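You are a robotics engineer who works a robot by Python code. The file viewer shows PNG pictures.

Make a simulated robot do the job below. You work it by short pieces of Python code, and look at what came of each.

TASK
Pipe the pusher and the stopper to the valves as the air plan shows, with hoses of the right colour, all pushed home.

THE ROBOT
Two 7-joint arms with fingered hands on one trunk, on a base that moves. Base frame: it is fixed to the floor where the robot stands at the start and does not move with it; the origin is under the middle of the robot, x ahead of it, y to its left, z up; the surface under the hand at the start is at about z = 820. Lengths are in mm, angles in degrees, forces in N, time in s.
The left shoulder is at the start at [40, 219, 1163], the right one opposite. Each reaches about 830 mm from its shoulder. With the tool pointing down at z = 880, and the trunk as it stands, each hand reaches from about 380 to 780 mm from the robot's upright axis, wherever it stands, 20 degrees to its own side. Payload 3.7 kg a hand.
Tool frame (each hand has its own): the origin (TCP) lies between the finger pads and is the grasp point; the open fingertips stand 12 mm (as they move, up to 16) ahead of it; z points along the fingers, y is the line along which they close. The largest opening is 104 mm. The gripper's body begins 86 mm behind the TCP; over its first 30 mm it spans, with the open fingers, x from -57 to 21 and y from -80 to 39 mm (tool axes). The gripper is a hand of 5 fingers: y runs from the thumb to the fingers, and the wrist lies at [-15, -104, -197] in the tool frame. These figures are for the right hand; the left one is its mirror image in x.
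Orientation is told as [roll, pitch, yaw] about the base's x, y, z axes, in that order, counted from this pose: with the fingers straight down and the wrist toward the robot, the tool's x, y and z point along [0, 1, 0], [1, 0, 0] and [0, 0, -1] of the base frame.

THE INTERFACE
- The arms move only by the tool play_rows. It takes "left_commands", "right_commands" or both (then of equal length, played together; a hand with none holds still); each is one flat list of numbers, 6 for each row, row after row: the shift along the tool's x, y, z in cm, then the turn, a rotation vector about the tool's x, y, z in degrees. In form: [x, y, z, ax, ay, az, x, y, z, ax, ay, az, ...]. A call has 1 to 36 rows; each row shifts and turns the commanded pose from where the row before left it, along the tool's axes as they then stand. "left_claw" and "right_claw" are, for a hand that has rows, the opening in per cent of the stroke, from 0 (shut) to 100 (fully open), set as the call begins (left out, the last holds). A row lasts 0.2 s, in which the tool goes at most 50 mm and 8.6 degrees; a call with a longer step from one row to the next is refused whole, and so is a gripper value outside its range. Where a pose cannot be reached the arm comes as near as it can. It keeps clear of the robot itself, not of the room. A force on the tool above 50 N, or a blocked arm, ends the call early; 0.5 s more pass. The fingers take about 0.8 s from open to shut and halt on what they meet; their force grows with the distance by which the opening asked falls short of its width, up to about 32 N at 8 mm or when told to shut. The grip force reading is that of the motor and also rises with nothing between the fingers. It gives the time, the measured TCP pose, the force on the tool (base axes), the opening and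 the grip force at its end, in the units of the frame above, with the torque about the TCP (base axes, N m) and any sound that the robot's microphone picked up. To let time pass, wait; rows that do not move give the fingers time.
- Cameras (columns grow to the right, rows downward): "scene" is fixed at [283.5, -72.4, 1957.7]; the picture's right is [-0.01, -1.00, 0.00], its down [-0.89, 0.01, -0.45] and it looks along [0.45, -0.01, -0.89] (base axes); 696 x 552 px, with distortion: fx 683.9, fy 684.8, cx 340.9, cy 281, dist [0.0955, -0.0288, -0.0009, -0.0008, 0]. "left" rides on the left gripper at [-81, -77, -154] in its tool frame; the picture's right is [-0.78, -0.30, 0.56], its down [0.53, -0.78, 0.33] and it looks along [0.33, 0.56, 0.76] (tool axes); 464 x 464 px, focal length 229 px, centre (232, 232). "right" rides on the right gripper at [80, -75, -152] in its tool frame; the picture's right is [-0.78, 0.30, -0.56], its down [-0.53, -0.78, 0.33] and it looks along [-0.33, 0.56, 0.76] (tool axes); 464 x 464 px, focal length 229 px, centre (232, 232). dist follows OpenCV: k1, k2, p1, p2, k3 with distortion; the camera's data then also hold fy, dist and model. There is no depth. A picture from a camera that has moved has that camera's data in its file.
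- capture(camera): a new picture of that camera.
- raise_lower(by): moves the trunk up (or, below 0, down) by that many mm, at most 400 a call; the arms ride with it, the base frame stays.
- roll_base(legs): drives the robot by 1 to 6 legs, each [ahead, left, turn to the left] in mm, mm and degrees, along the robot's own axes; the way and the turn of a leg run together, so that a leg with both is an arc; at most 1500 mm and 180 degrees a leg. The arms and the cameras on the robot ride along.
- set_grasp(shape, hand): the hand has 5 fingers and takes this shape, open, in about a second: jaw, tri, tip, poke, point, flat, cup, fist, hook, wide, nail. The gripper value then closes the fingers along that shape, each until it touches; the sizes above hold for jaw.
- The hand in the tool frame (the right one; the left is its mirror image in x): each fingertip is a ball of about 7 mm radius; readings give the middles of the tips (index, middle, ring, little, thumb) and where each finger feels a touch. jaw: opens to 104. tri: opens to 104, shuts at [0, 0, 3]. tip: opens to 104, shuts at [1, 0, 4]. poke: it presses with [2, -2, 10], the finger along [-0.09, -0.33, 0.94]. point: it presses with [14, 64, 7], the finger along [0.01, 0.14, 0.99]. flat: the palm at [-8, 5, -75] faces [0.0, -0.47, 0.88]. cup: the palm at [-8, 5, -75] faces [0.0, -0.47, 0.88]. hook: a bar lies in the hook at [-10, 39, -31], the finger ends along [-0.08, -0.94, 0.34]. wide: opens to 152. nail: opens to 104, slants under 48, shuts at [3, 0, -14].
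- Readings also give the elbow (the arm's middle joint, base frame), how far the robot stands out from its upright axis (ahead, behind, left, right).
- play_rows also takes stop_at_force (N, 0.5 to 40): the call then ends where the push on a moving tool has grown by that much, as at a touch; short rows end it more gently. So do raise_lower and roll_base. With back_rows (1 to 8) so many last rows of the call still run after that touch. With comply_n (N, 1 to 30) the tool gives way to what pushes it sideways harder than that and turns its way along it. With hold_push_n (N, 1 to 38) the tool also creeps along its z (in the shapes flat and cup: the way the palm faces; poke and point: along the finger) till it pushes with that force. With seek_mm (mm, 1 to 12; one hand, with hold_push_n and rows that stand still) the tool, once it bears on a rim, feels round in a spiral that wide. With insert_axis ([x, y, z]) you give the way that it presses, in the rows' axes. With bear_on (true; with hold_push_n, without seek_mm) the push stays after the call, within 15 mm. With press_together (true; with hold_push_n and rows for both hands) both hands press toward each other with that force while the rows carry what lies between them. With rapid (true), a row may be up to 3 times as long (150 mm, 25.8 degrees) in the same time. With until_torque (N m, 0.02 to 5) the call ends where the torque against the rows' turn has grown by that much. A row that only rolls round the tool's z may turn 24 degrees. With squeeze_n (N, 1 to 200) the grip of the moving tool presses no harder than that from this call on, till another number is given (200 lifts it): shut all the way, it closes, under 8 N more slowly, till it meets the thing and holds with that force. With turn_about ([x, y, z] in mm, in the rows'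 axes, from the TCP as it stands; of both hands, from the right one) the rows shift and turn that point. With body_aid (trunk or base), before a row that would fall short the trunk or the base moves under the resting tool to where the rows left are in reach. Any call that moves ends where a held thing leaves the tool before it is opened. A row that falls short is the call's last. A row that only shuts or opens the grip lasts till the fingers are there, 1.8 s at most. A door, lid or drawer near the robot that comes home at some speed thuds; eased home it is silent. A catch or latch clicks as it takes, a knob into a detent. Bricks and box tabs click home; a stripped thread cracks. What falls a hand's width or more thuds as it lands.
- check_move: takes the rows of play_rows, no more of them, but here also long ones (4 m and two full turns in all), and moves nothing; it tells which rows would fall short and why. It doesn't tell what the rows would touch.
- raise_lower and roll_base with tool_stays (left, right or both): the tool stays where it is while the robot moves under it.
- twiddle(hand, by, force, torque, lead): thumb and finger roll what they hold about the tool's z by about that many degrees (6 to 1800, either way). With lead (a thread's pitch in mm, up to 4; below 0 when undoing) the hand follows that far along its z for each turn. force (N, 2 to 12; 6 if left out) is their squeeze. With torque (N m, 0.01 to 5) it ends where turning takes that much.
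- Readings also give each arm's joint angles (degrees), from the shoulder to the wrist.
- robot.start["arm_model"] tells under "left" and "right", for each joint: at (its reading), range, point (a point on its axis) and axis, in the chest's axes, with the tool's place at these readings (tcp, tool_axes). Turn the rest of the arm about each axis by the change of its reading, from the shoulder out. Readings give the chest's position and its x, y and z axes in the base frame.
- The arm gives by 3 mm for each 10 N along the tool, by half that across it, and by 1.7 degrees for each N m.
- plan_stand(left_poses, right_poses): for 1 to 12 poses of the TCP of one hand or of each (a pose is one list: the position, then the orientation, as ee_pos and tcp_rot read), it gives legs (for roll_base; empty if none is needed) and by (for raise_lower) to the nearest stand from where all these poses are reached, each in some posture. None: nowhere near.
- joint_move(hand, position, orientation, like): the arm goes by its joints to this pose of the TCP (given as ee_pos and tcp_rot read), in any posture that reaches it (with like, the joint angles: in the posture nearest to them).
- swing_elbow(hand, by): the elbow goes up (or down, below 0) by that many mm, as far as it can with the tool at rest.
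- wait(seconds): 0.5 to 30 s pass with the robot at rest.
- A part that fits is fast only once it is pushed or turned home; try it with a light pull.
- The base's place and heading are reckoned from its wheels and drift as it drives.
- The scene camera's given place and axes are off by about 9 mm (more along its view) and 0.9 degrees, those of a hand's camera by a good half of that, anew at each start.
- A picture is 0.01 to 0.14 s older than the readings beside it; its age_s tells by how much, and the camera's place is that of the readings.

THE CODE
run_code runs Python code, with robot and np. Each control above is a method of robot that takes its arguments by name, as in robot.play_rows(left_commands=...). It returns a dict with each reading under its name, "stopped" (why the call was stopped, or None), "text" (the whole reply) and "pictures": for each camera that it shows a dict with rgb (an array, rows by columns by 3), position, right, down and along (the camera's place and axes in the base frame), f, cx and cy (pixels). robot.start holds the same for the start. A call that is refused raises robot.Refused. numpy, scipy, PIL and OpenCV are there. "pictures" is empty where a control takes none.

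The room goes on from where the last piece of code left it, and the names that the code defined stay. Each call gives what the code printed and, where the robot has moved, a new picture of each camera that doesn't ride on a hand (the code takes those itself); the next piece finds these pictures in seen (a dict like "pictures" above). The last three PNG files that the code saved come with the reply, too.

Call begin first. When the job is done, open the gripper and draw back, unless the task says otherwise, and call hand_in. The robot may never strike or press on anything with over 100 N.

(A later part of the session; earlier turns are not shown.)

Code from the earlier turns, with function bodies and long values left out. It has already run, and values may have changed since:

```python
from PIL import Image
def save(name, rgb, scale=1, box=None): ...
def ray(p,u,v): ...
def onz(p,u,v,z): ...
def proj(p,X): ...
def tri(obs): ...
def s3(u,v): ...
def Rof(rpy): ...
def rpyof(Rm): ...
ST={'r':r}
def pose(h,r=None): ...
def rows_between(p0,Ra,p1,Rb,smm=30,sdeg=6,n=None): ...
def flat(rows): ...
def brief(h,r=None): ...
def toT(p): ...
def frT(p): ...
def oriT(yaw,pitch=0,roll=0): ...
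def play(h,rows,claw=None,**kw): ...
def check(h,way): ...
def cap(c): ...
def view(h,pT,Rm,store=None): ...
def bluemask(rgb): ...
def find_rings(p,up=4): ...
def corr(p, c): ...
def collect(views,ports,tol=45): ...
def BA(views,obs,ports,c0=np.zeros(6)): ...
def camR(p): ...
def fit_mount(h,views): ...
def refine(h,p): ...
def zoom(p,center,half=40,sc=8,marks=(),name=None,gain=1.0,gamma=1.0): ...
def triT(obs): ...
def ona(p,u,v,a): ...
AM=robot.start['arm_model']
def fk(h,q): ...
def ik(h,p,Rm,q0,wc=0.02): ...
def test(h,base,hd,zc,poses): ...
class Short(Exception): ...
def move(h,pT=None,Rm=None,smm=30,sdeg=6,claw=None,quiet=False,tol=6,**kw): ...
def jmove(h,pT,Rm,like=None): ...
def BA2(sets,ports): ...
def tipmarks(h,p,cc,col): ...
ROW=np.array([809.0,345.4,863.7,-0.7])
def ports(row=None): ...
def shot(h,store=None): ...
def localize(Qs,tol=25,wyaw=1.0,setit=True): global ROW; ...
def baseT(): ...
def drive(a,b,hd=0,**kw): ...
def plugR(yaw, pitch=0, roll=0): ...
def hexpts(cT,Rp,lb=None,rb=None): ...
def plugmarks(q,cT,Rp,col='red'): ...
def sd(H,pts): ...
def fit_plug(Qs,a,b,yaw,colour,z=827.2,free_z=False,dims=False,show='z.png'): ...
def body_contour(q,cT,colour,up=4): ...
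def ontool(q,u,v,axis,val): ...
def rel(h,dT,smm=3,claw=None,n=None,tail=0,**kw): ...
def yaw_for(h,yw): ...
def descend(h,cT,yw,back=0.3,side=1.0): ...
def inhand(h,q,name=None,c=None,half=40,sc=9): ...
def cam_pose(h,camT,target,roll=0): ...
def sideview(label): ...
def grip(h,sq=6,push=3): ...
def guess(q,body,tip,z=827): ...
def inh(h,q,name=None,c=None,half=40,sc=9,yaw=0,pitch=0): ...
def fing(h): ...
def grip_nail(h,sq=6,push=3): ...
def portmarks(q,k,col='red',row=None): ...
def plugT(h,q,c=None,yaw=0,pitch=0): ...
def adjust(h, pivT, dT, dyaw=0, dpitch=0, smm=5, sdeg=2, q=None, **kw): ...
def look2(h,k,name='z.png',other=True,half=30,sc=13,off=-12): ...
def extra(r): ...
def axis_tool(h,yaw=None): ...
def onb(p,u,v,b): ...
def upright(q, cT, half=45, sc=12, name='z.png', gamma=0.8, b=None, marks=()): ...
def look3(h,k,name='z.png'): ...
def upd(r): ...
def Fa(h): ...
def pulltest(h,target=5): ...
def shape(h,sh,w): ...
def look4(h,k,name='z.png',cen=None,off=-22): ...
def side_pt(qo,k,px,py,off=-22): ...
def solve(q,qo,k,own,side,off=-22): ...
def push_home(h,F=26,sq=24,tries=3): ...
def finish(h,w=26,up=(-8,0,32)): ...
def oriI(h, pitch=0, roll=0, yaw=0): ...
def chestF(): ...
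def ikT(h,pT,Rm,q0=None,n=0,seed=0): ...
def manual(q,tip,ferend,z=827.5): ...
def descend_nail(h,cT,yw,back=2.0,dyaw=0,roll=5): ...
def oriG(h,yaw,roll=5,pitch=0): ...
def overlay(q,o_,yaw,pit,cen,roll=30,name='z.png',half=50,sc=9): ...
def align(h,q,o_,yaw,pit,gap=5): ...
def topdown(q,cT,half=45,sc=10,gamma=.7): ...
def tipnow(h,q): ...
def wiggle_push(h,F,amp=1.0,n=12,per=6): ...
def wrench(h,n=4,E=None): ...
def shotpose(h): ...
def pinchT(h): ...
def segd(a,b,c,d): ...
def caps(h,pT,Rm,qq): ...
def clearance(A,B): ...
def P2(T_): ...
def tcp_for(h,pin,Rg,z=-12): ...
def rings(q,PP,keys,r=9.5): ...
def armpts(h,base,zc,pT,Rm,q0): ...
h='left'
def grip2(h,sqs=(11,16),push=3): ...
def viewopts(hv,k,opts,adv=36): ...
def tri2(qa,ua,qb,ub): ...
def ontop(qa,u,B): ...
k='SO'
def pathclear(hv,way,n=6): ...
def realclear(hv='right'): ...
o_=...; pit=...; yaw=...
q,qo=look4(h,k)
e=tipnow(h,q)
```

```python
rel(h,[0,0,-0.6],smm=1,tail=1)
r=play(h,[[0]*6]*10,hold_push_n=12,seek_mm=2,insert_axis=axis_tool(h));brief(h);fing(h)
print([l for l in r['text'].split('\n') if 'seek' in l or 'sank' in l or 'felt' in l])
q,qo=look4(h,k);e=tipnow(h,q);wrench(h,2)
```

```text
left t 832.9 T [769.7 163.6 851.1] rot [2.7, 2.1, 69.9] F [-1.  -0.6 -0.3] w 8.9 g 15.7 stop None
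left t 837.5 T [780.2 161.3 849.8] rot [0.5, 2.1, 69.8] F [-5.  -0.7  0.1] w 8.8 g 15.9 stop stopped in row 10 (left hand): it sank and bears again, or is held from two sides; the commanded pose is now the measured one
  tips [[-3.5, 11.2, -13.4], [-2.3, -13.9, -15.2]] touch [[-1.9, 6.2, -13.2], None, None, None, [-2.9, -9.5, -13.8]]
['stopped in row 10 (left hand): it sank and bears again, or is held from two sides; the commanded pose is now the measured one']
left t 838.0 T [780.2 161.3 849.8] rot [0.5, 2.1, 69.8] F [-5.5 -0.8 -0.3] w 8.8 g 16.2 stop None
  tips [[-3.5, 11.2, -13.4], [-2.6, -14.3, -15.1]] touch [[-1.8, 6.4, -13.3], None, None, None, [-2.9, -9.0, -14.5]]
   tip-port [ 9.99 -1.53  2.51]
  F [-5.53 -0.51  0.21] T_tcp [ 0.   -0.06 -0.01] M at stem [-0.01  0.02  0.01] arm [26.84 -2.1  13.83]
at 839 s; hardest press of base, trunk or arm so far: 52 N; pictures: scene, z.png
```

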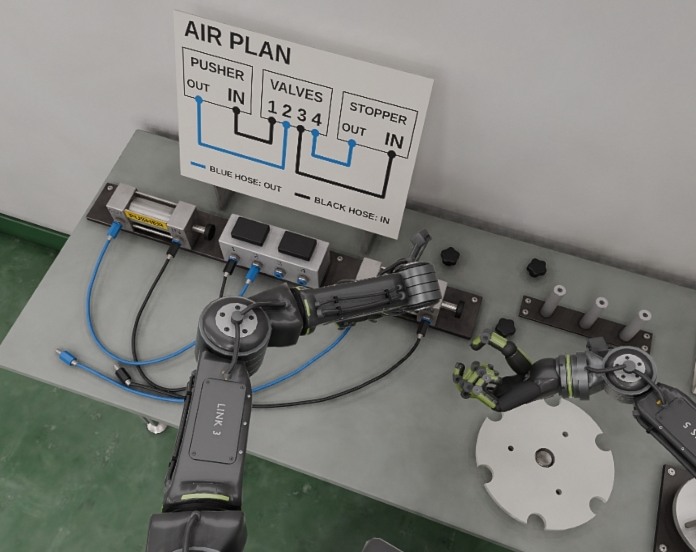

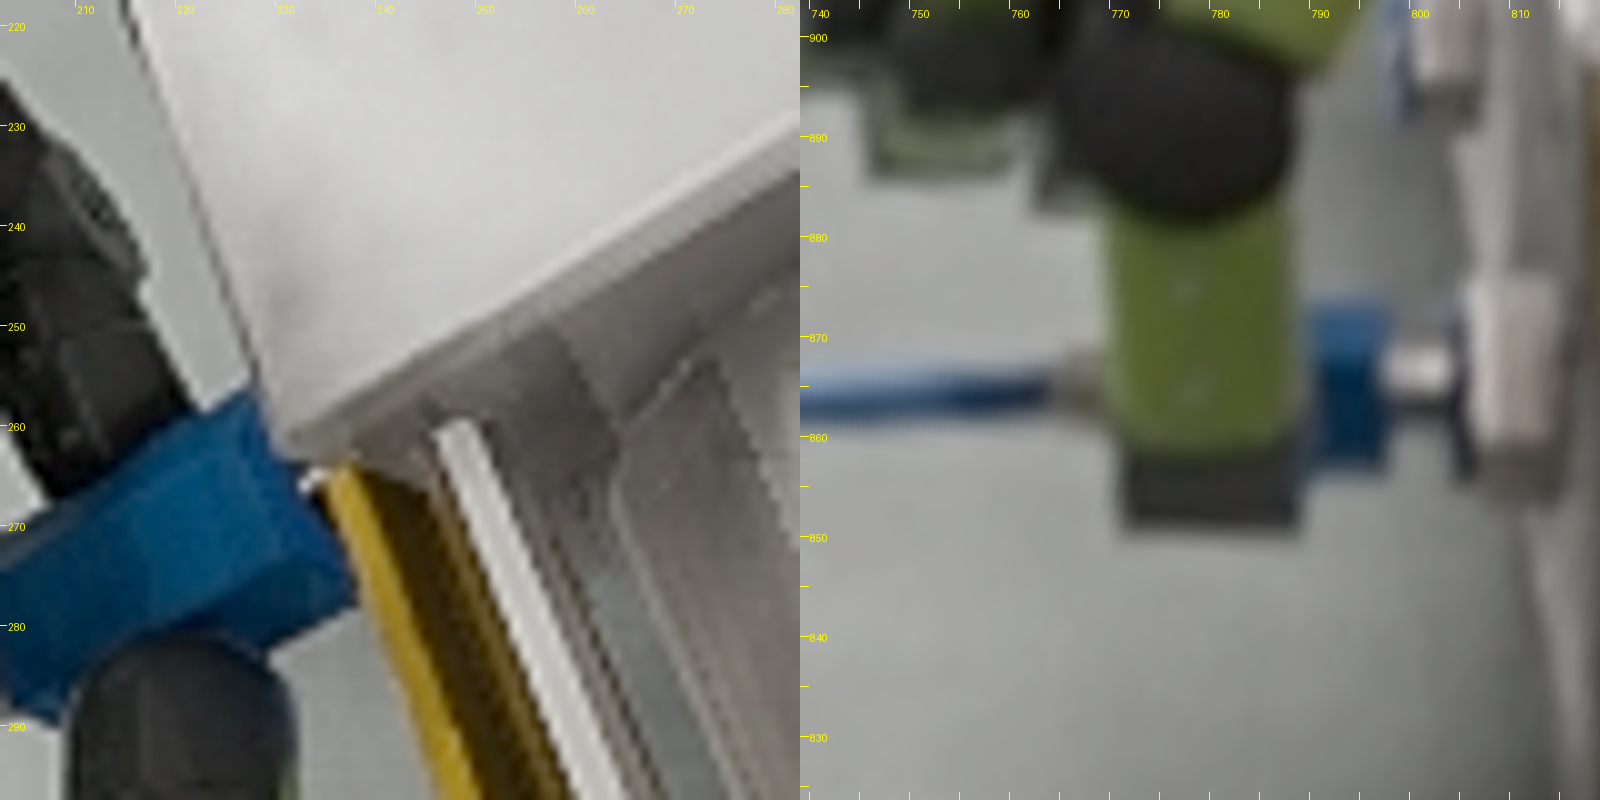

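```python
ok=push_home(h,F=26,sq=24,tries=2);print('home',ok)
q,qo=look4(h,k);tipnow(h,q)
```

```text
HEARD>> snap
left t 842.0 T [790.7 162.3 849.8] rot [0.7, 2.0, 69.9] F [-17.6  -1.7   1.5] w 8.5 g 23.8 stop None
  tips [[-2.4, 9.9, -13.5], [0.8, -13.4, -15.6]] touch [[-2.4, 6.8, -13.2], None, None, None, [0.3, -8.1, -15.0]]
home True
left t 842.5 T [790.8 162.3 849.8] rot [0.7, 2.2, 69.9] F [-22.   -0.4   1.1] w 8.5 g 24.3 stop None
  tips [[-3.5, 11.2, -14.2], [0.8, -13.4, -15.6]] touch [[-2.4, 7.0, -14.0], None, None, None, [1.1, -7.4, -15.9]]
   tip-port [19.01 -2.23  0.99]
at 843 s; hardest press of base, trunk or arm so far: 52 N; pictures: scene, z.png
```

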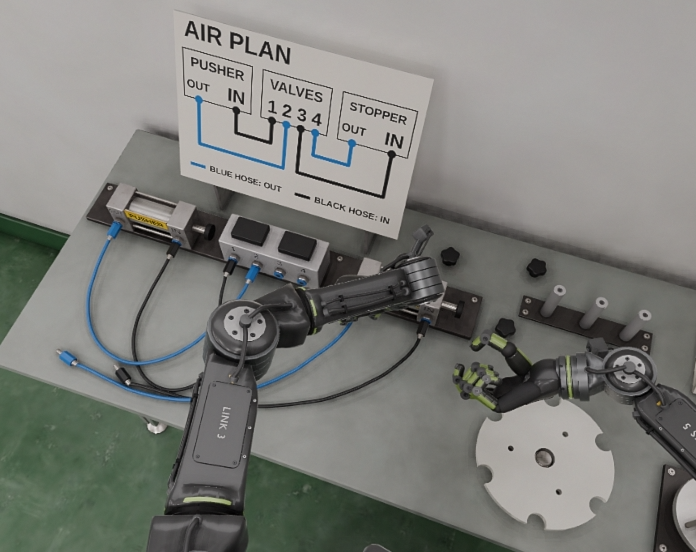

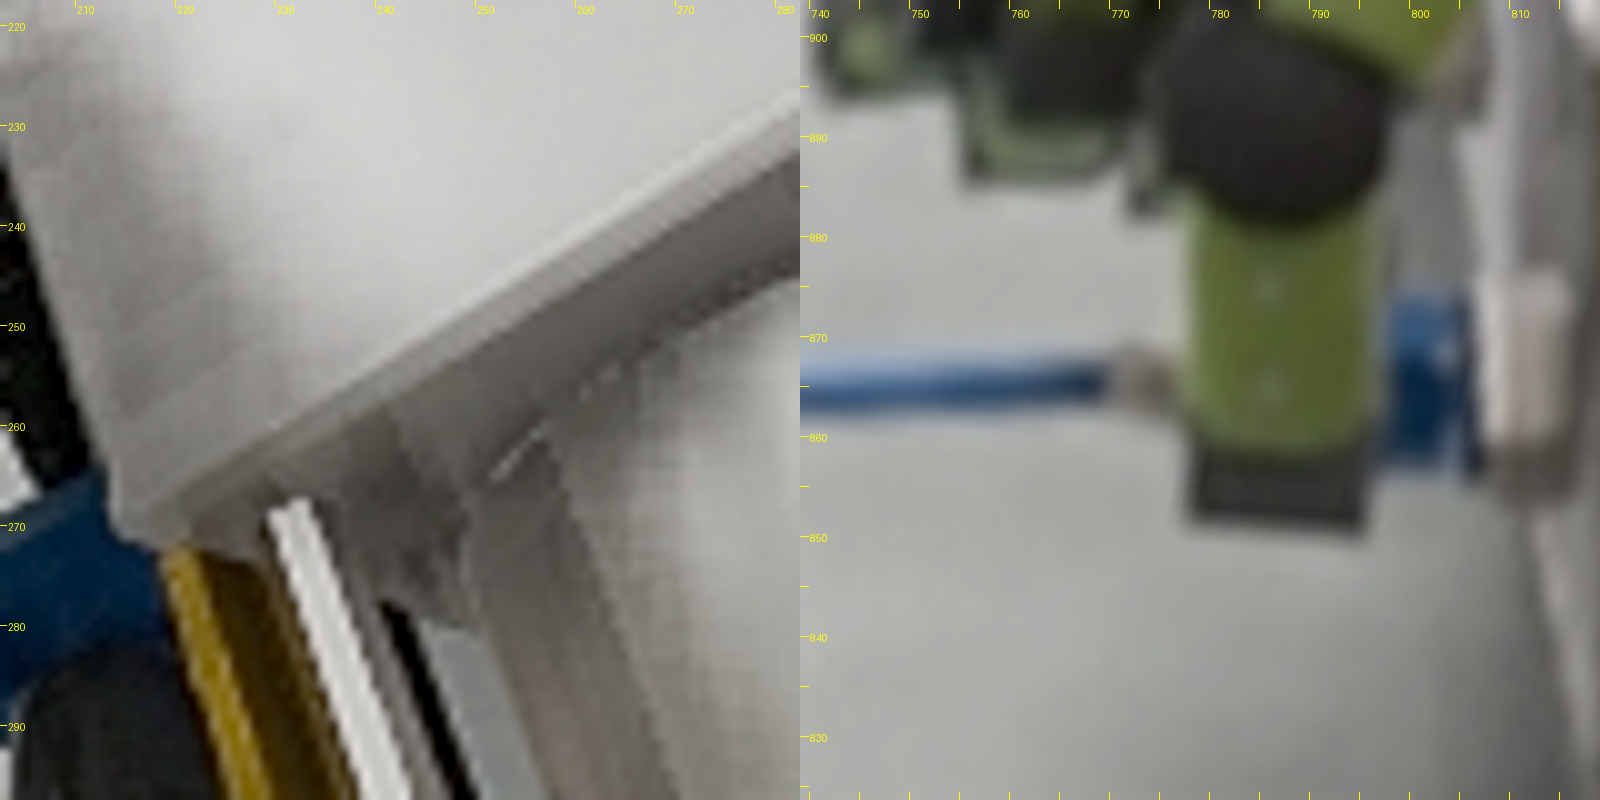

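```python
rel(h,[-8,0,0],smm=1,tail=2)
finish(h,w=26,up=(-10,0,34))
move(h,[700,200,940],oriG(h,70,0),smm=12)
q=shot(h);save('l.png',q['rgb'],2)
move(h,[640,420,960],oriG(h,20,0),smm=20)
q=shot(h);save('m.png',q['rgb'],2)
```

```text
left t 844.6 T [787.3 161.5 851.4] rot [0.5, 2.0, 69.8] F [-6.8 -1.9 -0.6] w 8.5 g 23.9 stop None
left t 845.7 T [787.  161.5 851.5] rot [0.5, 2.0, 69.8] F [-3.4 -1.9 -1.4] w 8.5 g 23.7 stop None
left t 846.6 T [786.8 161.5 851.6] rot [0.6, 2.2, 69.7] F [ 0.1 -2.7 -1.7] w 8.5 g 24.2 stop None
left t 847.5 T [786.8 162.2 851.2] rot [0.5, 2.2, 69.7] F [ 2.8 -2.  -2.4] w 8.5 g 24.1 stop None
left t 848.4 T [786.7 162.1 851.2] rot [0.5, 2.2, 69.7] F [ 3.1 -2.1 -1.6] w 8.5 g 23.8 stop None
left t 849.3 T [786.4 162.3 851.2] rot [0.5, 2.2, 69.7] F [ 6.  -3.  -1.8] w 8.5 g 24.1 stop None
  tips [[-2.7, 10.3, -13.5], [-0.8, -13.2, -15.8]] touch [[-3.7, 6.3, -13.9], None, None, None, [-0.8, -7.8, -15.5]]
left t 849.9 T [786.7 162.2 851.2] rot [0.6, 2.2, 69.7] F [ 1.2 -3.7 -1.7] w 8.5 g 24.2 stop None
left t 851.8 T [785.  163.9 850.2] rot [0.6, 2.2, 69.8] F [ 0.3 -0.7 -0.1] w 27.1 g 0.0 stop None
  tips [[-1.6, 20.9, -13.1], [-2.0, -21.7, -15.4]] touch None
left t 853.8 T [774.  161.6 884.7] rot [0.6, 2.2, 69.8] F [-0.3  0.6 -0.2] w 27.2 g 0.1 stop None
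left t 856.2 T [700.8 200.8 939.3] rot [-0.2, 0.0, 49.9] F [ 0.4 -0.1 -0.6] w 27.2 g 0.1 stop None
left t 859.5 T [641.5 419.5 960.1] rot [-0.1, -0.2, 0.0] F [0.3 0.3 0.3] w 27.2 g 0.1 stop None
at 860 s; hardest press of base, trunk or arm so far: 52 N; pictures: scene, l.png, m.png
```

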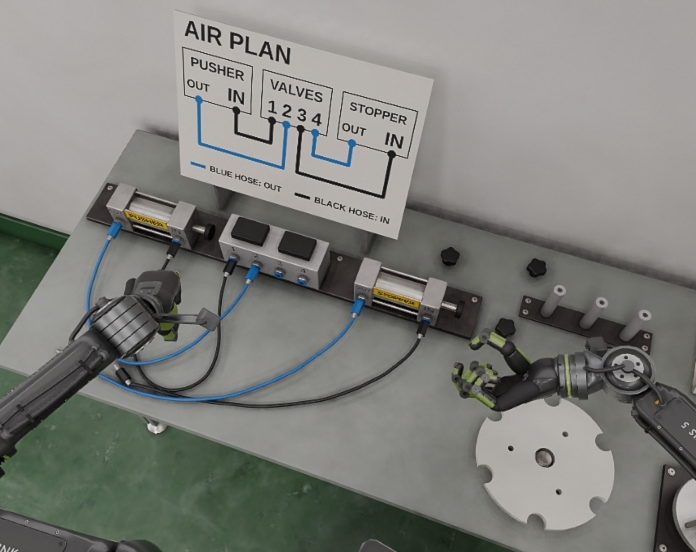

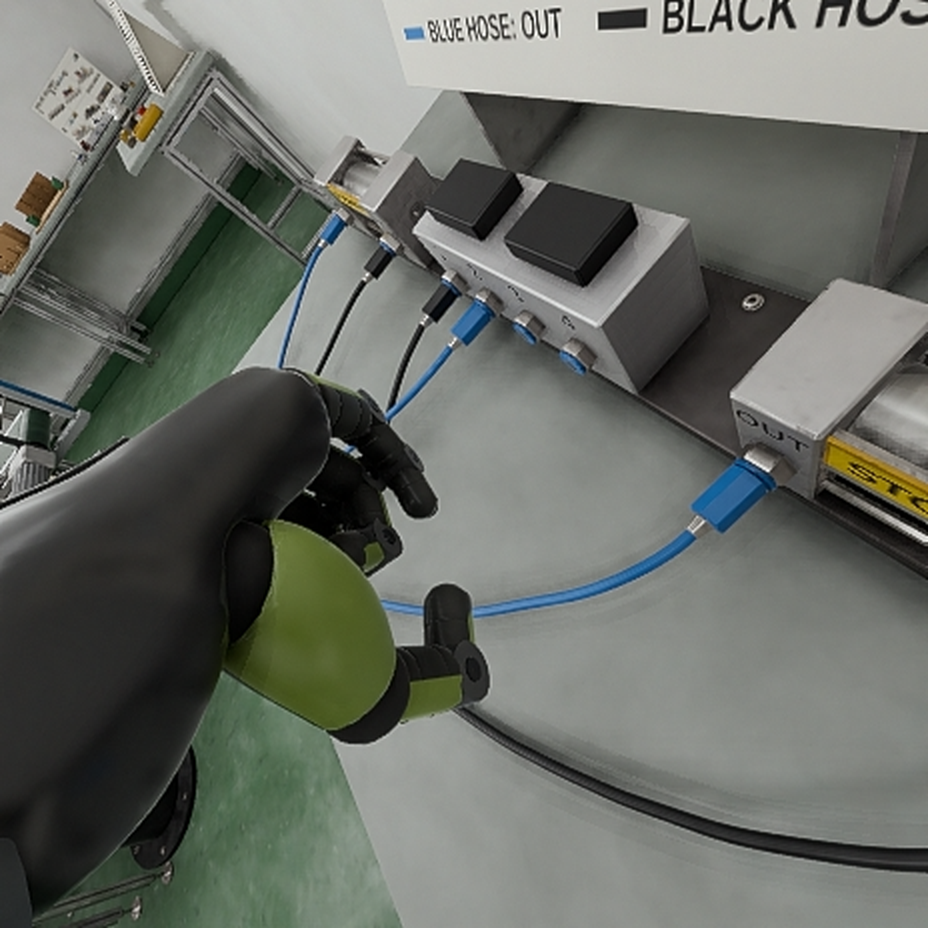

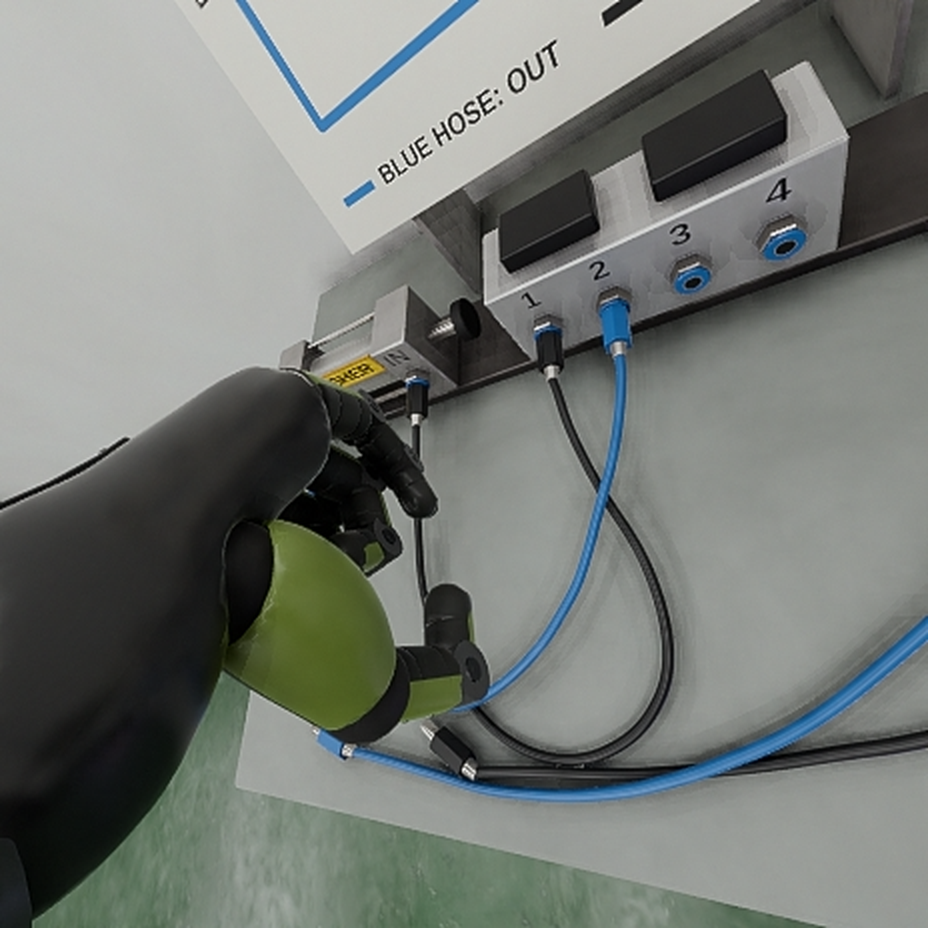

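```python
cC,ywC=manual(q,(212,362),(236.5,386))
cD,ywD=manual(q,(158,366),(177,376))
PP=ports()
poses=[([cC[0],cC[1],885],oriG('right',yaw_for('right',ywC))),([cC[0],cC[1],813],oriG('right',yaw_for('right',ywC))),([680,360,880],oriG('right',-70)),([755,315,850],oriG('right',-90,18)),([795,315,850],oriG('right',-90,18)),([cD[0],cD[1],885],oriG('right',0)),([cD[0],cD[1],813],oriG('right',0)),([755,270,850],oriG('right',-90,18)),([795,270,850],oriG('right',-90,18))]
for base in [(228,420),(228,470),(228,520),(228,570)]:
    test('right',base,0,1188,poses)
move('left',[620,300,1020],oriG('left',0,0),smm=20)
realclear()
drive(228,500,0)
print(toT(ST['r']['left_ee_pos']),toT(ST['r']['right_ee_pos']),ST['r']['right_joint angles'])
```

```text
len 44.304098392507306 [555.76 511.73 827.5 ] 58.11173233228092
len 42.68031047054587 [553.25 612.56 827.5 ] 76.24101418881175
(228, 420) 0 1188 e0 m10 j4=102 j6=94 | e0 m10 j4=96 j6=96 | e0 m24 j4=93 j6=91 | e0 m29 j4=74 j6=86 | e0 m28 j4=60 j6=87 | e0 m4 j4=91 j6=92 | e0 m4 j4=85 j6=90 | e0 m29 j4=78 j6=86 | e0 m29 j4=64 j6=86
(228, 470) 0 1188 e0 m18 j4=112 j6=94 | e0 m17 j4=106 j6=93 | e0 m24 j4=99 j6=91 | e0 m29 j4=78 j6=86 | e0 m29 j4=64 j6=86 | e0 m11 j4=103 j6=89 | e0 m11 j4=97 j6=88 | e0 m29 j4=80 j6=86 | e0 m30 j4=67 j6=85
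(228, 520) 0 1188 e0 m19 j4=121 j6=96 | e0 m24 j4=115 j6=91 | e0 m24 j4=104 j6=91 | e0 m30 j4=80 j6=85 | e0 m30 j4=67 j6=85 | e0 m18 j4=113 j6=86 | e0 m18 j4=107 j6=86 | e0 m30 j4=81 j6=85 | e0 m31 j4=68 j6=84
(228, 570) 0 1188 e0 m15 j4=129 j6=98 | e0 m22 j4=122 j6=91 | e0 m23 j4=107 j6=92 | e0 m30 j4=81 j6=85 | e0 m31 j4=68 j6=84 | e0 m22 j4=122 j6=84 | e0 m25 j4=115 j6=84 | e0 m32 j4=81 j6=83 | e0 m32 j4=67 j6=83
left t 862.6 T [ 620.6  297.4 1017.5] rot [0.2, 0.4, -20.3] F [-0.2 -0.3 -0.4] w 27.2 g 0.0 stop None
   spindle clear 61 elbow [ 514.01 -452.06 1128.  ]
base (array([226.09, 494.55]), -0.3999999999999986) None
[ 612.96  835.64 1018.  ] [ 689.43  519.11 1030.4 ] [76.7, 40.1, -89.0, 92.2, -28.5, 51.0, -37.8]
at 866 s; hardest press of base, trunk or arm so far: 52 N; pictures: scene
```

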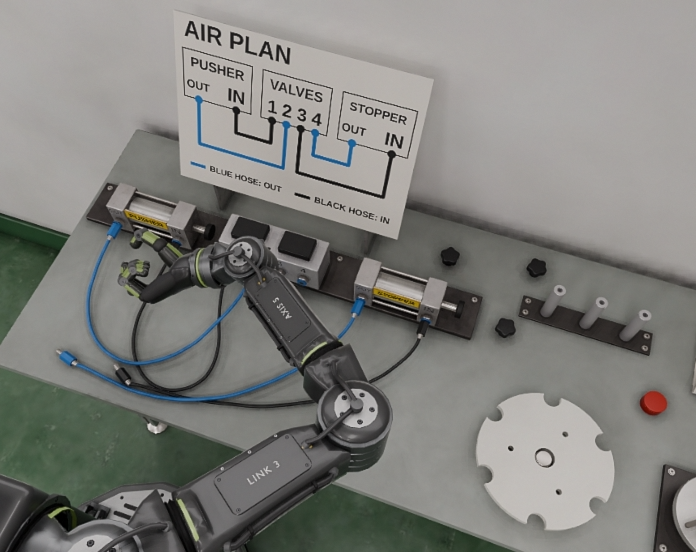

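```python
h='right'
move(h,[610,440,1060],None,smm=15)
q0=np.array(ST['r']['right_joint angles'])
s=ikT(h,[590,400,1010],oriG(h,-10,0),AM[h]['at']);q1=s[0][1];print(q0,np.round(q1),s[0][0])
o,Rb=chestF()
for t in np.linspace(0,1,9):
    qq=q0+(q1-q0)*t;p_,R_,pts=fk(h,qq);pT=toT(o+Rb@p_);B=caps(h,pT,Rb@R_,qq)
    print(round(t,2),np.round(pT),'max a',round(max(max(a[0],b[0])+r for a,b,r in B)),'min z',round(min(min(a[2],b[2])-r for a,b,r in B)))
```

```text
right t 869.1 T [ 609.6  437.2 1060.3] rot [-101.5, 45.3, 139.1] F [-0.   0.1  0.8] w 28.2 g 0.0 stop None
[ 76.7  61.2 -87.  112.8 -28.4  52.2 -36.1] [ 114.   31. -108.  138. -114.   88.  -62.] 6.377700765850705
0.0 [ 608.  436. 1062.] max a 707 min z 1009
0.12 [ 568.  455. 1048.] max a 705 min z 991
0.25 [ 538.  460. 1029.] max a 697 min z 972
0.38 [ 519.  456. 1009.] max a 682 min z 955
0.5 [514. 444. 991.] max a 661 min z 943
0.62 [522. 430. 980.] max a 636 min z 941
0.75 [540. 415. 979.] max a 609 min z 949
0.88 [564. 405. 989.] max a 629 min z 969
1.0 [ 590.  400. 1010.] max a 653 min z 1000
at 869 s; hardest press of base, trunk or arm so far: 52 N; pictures: scene
```

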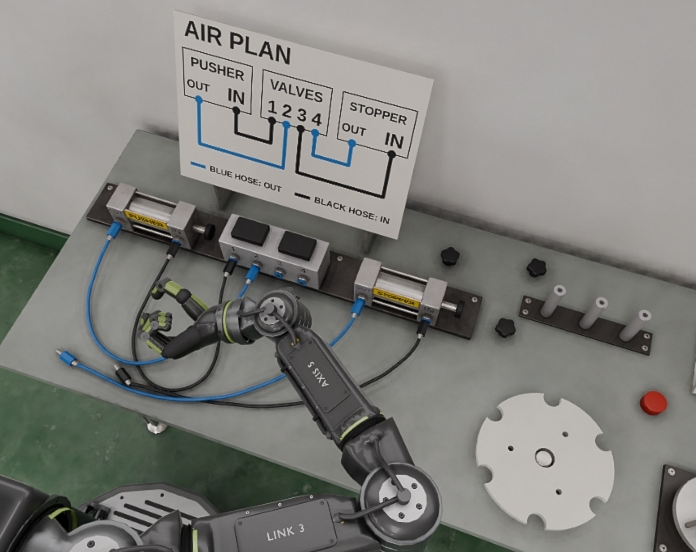

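```python
s=ikT(h,[640,420,990],oriG(h,-10,0),AM[h]['at']);print(s[0])
jmove(h,[640,420,990],oriG(h,-10,0),s[0][1])
Qs=[]
move(h,[670,400,920],oriG(h,-45,0),smm=15)
q=shot(h,Qs);save('l.png',q['rgb'],2)
move(h,[600,500,920],oriG(h,-25,0),smm=15)
q=shot(h,Qs);save('m.png',q['rgb'],2)
s=localize(Qs,wyaw=3);print(ports())
```

```text
(np.float64(17.58349515506721), array([ 106.73,   27.95, -107.24,  126.42, -118.86,   85.93,  -68.52]), array([ 539.46,  140.67, 1265.9 ]))
right t 871.8 T [640.1 420.6 989.4] rot [-0.2, 0.2, -30.1] F [-0.   0.6 -1.1] w 28.2 g 0.1 stop None
   joints [107.5, 28.0, -107.4, 127.0, -118.2, 85.9, -68.3]
right t 873.5 T [669.1 400.8 920.4] rot [0.0, -0.1, -65.0] F [ 0.9 -0.1  0.2] w 28.2 g 0.0 stop None
right t 876.4 T [601.2 498.9 918.5] rot [0.0, -0.1, -45.1] F [-0.8 -0.7  0.4] w 28.2 g 0.1 stop None
ROW [802.58 339.79 863.7   -0.5 ] change [0. 0. 0. 0.] rms 1.4305125353751214e-06 []
{'PO': array([805.16, 635.28, 863.7 ]), 'PI': array([804.15, 519.29, 863.7 ]), '1': array([803.17, 407.29, 863.7 ]), '2': array([802.78, 362.29, 863.7 ]), '3': array([802.38, 317.29, 863.7 ]), '4': array([801.99, 272.29, 863.7 ]), 'SO': array([801.01, 160.3 , 863.7 ]), 'SI': array([800. ,  44.3, 863.7])}
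at 877 s; hardest press of base, trunk or arm so far: 52 N; pictures: scene, l.png, m.png
```

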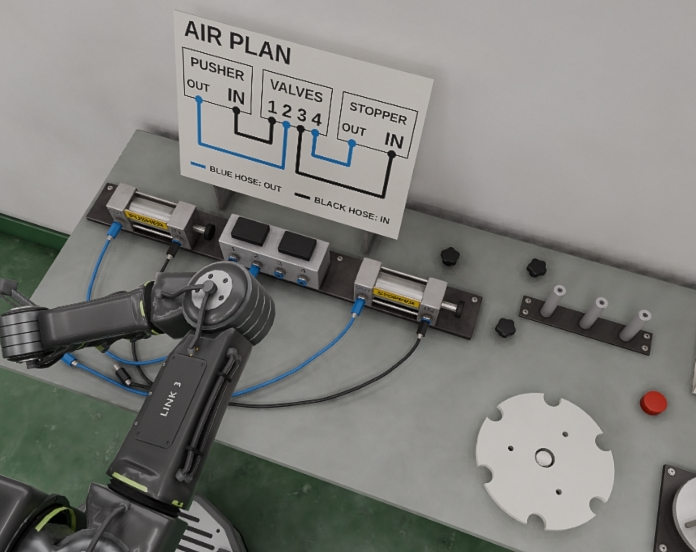

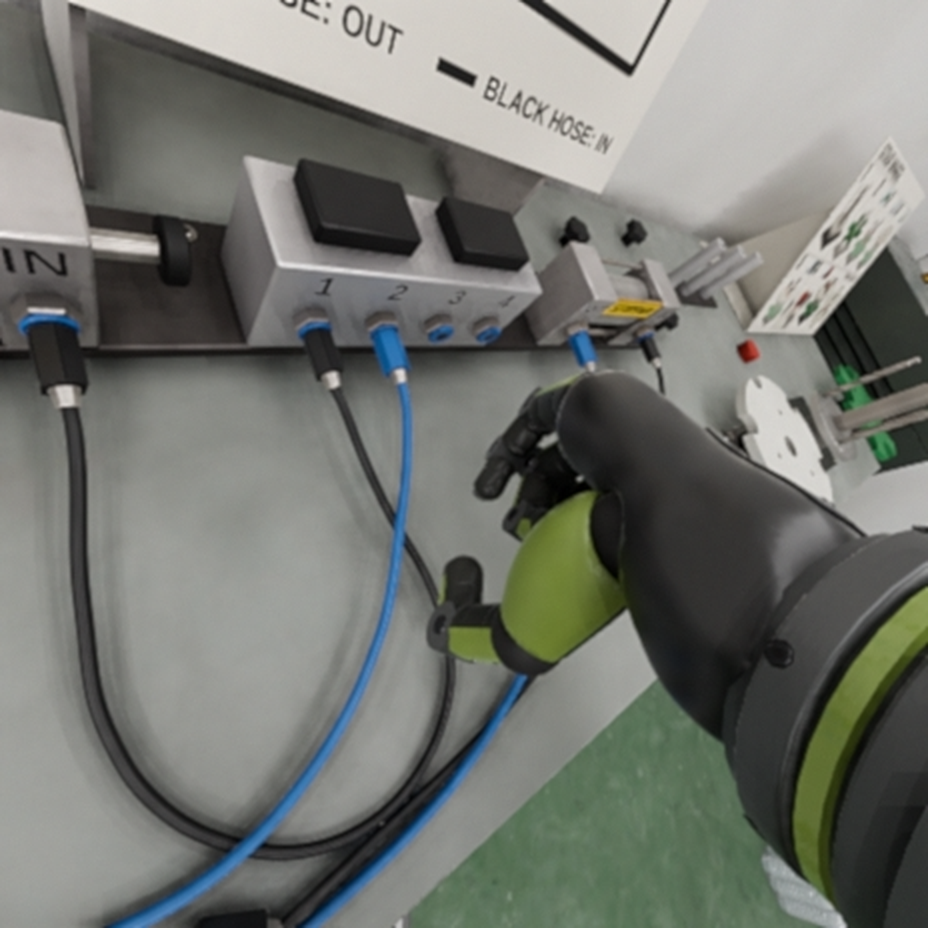

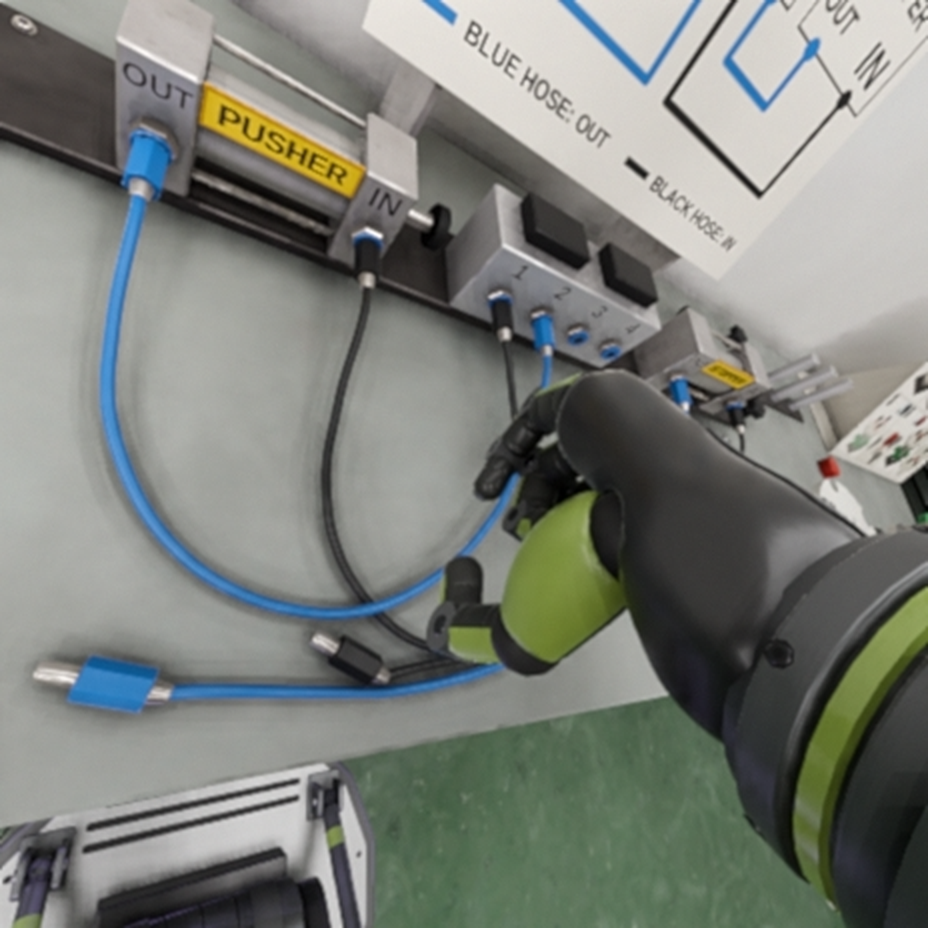

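```python
E=[]
for qq,kk,px in [(Qs[0],'3',(220.5,167.3)),(Qs[0],'4',(244,167.3)),(Qs[1],'3',(289,169)),(Qs[1],'4',(305.7,176.5))]:
    X=toT(onz(qq,*px,863.8));print(kk,X,X-ports()[kk]);E.append(X-ports()[kk])
move(h,[575,520,900],oriG(h,-25,0),smm=15)
q=shot(h);save('l.png',q['rgb'],2)
im=topdown(q,np.array([570,535,826]),half=110,sc=4.5);Image.fromarray(im).save('z.png')
```

```text
3 [805.01 316.83 863.8 ] [ 2.63 -0.47  0.1 ]
4 [805.02 271.69 863.8 ] [ 3.03 -0.6   0.1 ]
3 [805.12 319.39 863.8 ] [2.74 2.1  0.1 ]
4 [804.28 273.36 863.8 ] [2.28 1.07 0.1 ]
right t 878.0 T [574.4 520.1 901.6] rot [0.0, -0.1, -45.1] F [ 0.4 -0.6 -0.5] w 28.2 g 0.1 stop None
at 878 s; hardest press of base, trunk or arm so far: 52 N; pictures: scene, l.png, z.png
```

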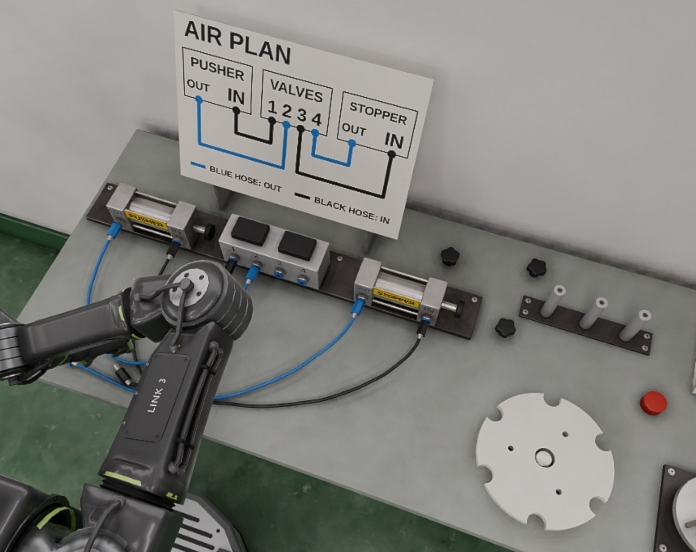

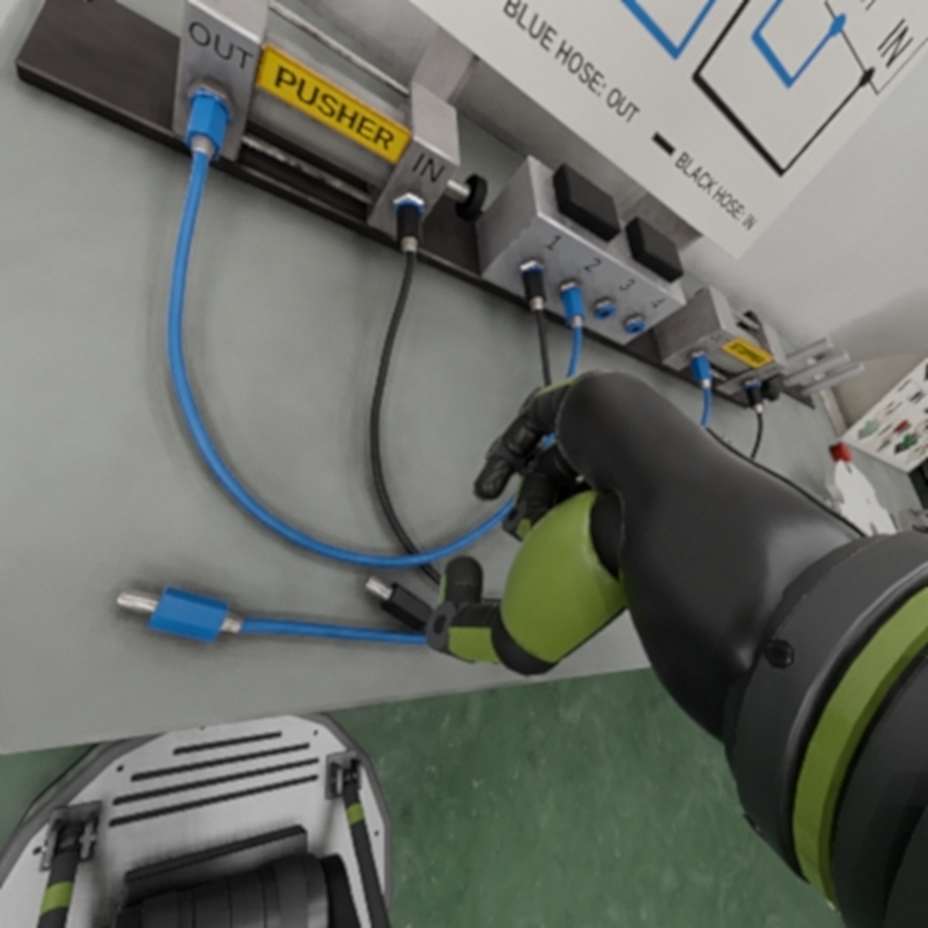

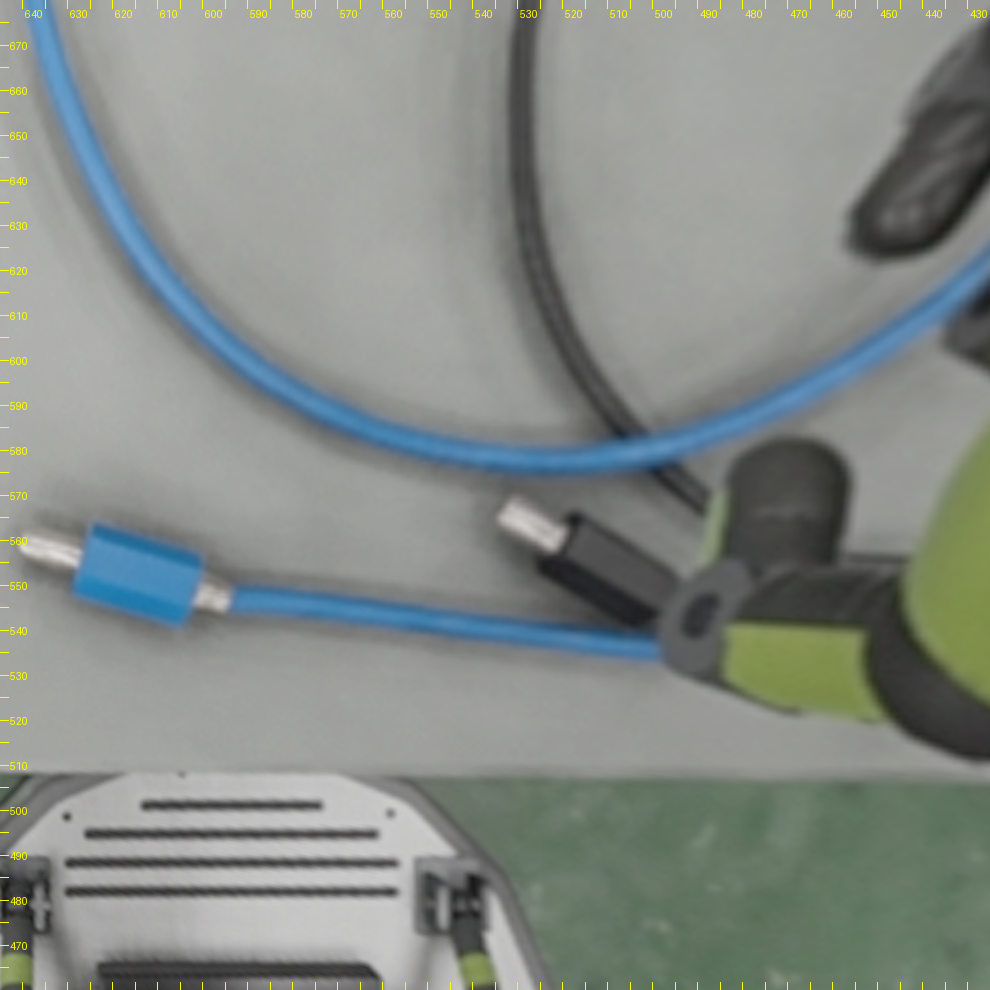

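```python
ROW[0]+=2.7;ROW[1]+=0.2
play(h,[[0]*6]*3,27)
cD=np.array([552.5,616.5,827.3]);ywD=74.6
print([ (round(m),np.round(qq)) for m,qq,e in ikT(h,[552,616,813],oriG(h,yaw_for(h,ywD),4))],[ (round(m),np.round(qq)) for m,qq,e in ikT(h,[680,580,813],oriG(h,-30,4))])
move(h,[cD[0],cD[1]-6,885],oriG(h,yaw_for(h,ywD),4),smm=15)
q=shot(h);cD,ywD=fit_plug([q],cD[0],cD[1],ywD,'blue');print(ST['r']['right_joint angles'])
```

```text
[(10, array([  78.,  -13., -113.,   97., -130.,   94.,  -47.]))] [(15, array([  80.,   -8., -111.,   77., -125.,   87.,  -55.]))]
right t 881.2 T [553.1 610.8 883.9] rot [0.2, 4.1, -35.2] F [ 0.5  0.2 -1.4] w 28.2 g 0.1 stop None
plug a,b,yaw,z,L,R,pitch [551.94 613.03  75.27 827.2   25.66   8.66   0.  ] rms 0.35
[76.1, -9.1, -98.5, 104.2, -131.2, 107.7, -53.9]
at 882 s; hardest press of base, trunk or arm so far: 52 N; pictures: scene, z.png
```

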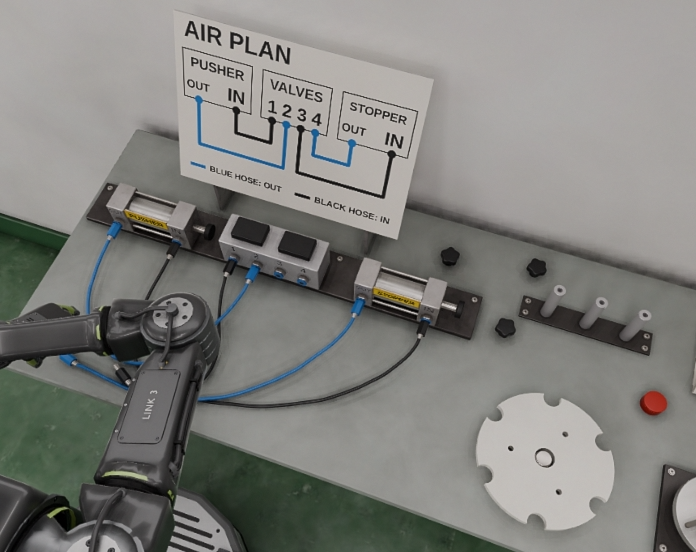

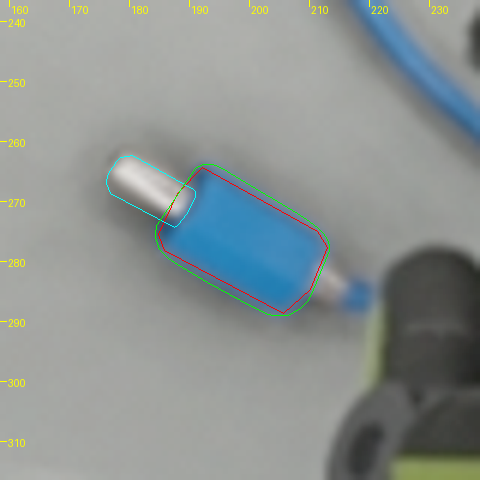

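```python
rel(h,[0,0,20],smm=8)
r=drive(226,545,0,tool_stays='right');brief(h);print(ST['r']['right_joint angles'])
move(h,[cD[0],cD[1]-6,885],oriG(h,yaw_for(h,ywD),4),smm=10)
q=shot(h);cD,ywD=fit_plug([q],cD[0],cD[1],ywD,'blue',show=None);print(ST['r']['right_joint angles'])
r=descend_nail(h,cD,ywD,back=2.0,roll=4)
q=shot(h);inh(h,q,'z.png');print('pinch',toT(q['tcp']+q['R']@np.array([2.5,-0.7,-14])),toT(q['tcp']))
```

```text
right t 882.7 T [550.9 610.  904.4] rot [0.2, 4.1, -35.0] F [-0.8 -0.4 -0.8] w 28.2 g 0.1 stop None
base (array([225.4 , 542.93]), -0.3999999999999986) None
right t 884.2 T [553.  611.3 904. ] rot [0.2, 4.1, -35.2] F [ 0.3  0.9 -0.1] w 28.2 g 0.1 stop None
[77.7, -0.4, -96.6, 115.3, -129.9, 110.3, -53.2]
right t 885.5 T [551.5 606.2 884. ] rot [0.2, 4.2, -34.8] F [ 0.9 -0.  -0.4] w 28.2 g 0.1 stop None
plug a,b,yaw,z,L,R,pitch [551.9  613.36  74.4  827.2   25.57   8.65   0.  ] rms 0.33
[79.0, -0.3, -101.5, 114.9, -130.1, 105.9, -50.8]
right t 888.4 T [550.8 609.3 836.9] rot [-0.2, 3.6, -35.2] F [-0.1 -0.3 -0.5] w 28.2 g 0.0 stop None
err [-0.47 -0.28]
right t 891.0 T [550.  610.5 820.5] rot [-0.2, 3.5, -35.2] F [-0.8 -0.9  0.2] w 28.2 g 0.1 stop None
right t 893.4 T [550.2 608.  814.4] rot [-0.2, 3.4, -35.3] F [ 0.1 -0.1  3.6] w 27.9 g 0.0 stop stopped in row 9 (right hand): the force on the tool changed by as much as was asked; the commanded pose now lies on the row's line, as far along as the tool got
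  tips [[2.9, 21.0, -14.2], [1.8, -22.1, -15.0]] touch [[5.1, 19.7, -6.4], None, None, None, None]
pinch [552.31 610.71 829.74] [551.51 608.32 815.72]
at 894 s; hardest press of base, trunk or arm so far: 52 N; pictures: scene, z.png
```

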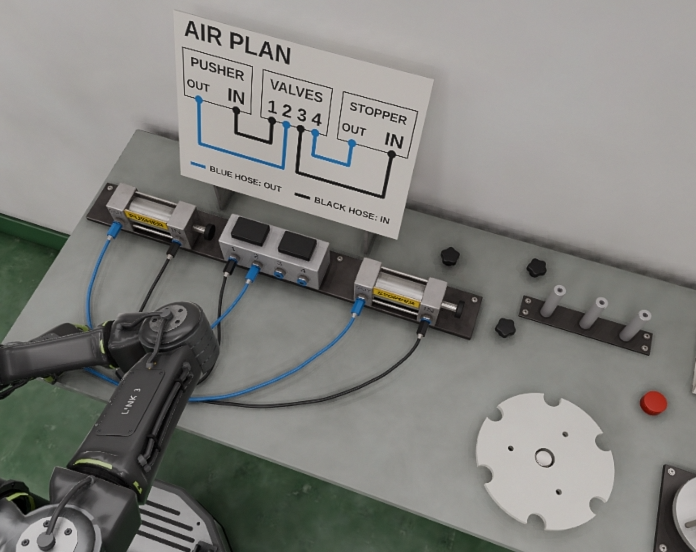

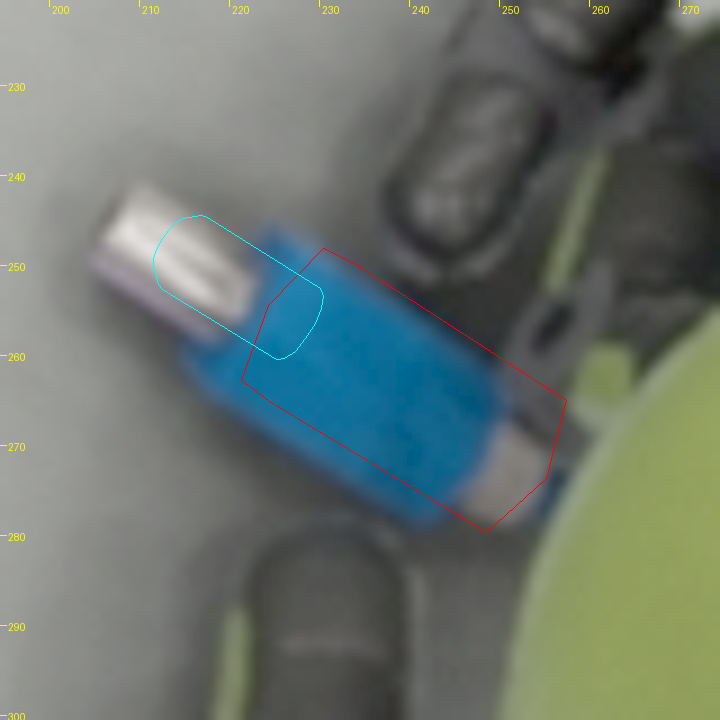

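```python
q=grip2(h)
```

```text
right t 896.8 T [550.1 608.7 813.1] rot [-0.2, 3.5, -35.1] F [-0.7 -0.2  3.2] w 11.2 g 5.5 stop None
  tips [[4.3, 11.9, -14.6], [3.9, -14.8, -15.2]] touch [[3.9, 8.5, -13.7], None, None, None, [2.6, -8.7, -13.1]]
right t 897.9 T [550.6 608.5 817.6] rot [-0.1, 3.6, -35.2] F [ 0.1  0.2 -0.1] w 10.7 g 6.1 stop None
  tips [[4.3, 11.9, -14.6], [3.9, -14.8, -15.2]] touch [[3.1, 6.2, -15.1], None, None, None, [3.4, -9.0, -12.8]]
right t 900.2 T [550.6 608.4 817.5] rot [-0.1, 3.5, -35.1] F [ 0.1  0.1 -0.4] w 9.2 g 11.0 stop None
  tips [[3.1, 11.1, -14.1], [3.4, -13.8, -15.2]] touch [[3.7, 6.9, -15.4], None, None, None, [3.0, -8.7, -12.5]]
right t 902.0 T [550.6 608.4 817.5] rot [-0.1, 3.5, -35.1] F [ 0.  -0.4 -0.4] w 8.8 g 15.5 stop None
  tips [[3.1, 11.1, -14.1], [3.4, -13.8, -15.2]] touch [[2.8, 6.1, -14.4], None, None, None, [3.1, -8.7, -13.2]]
at 902 s; hardest press of base, trunk or arm so far: 52 N; pictures: scene, z.png
```

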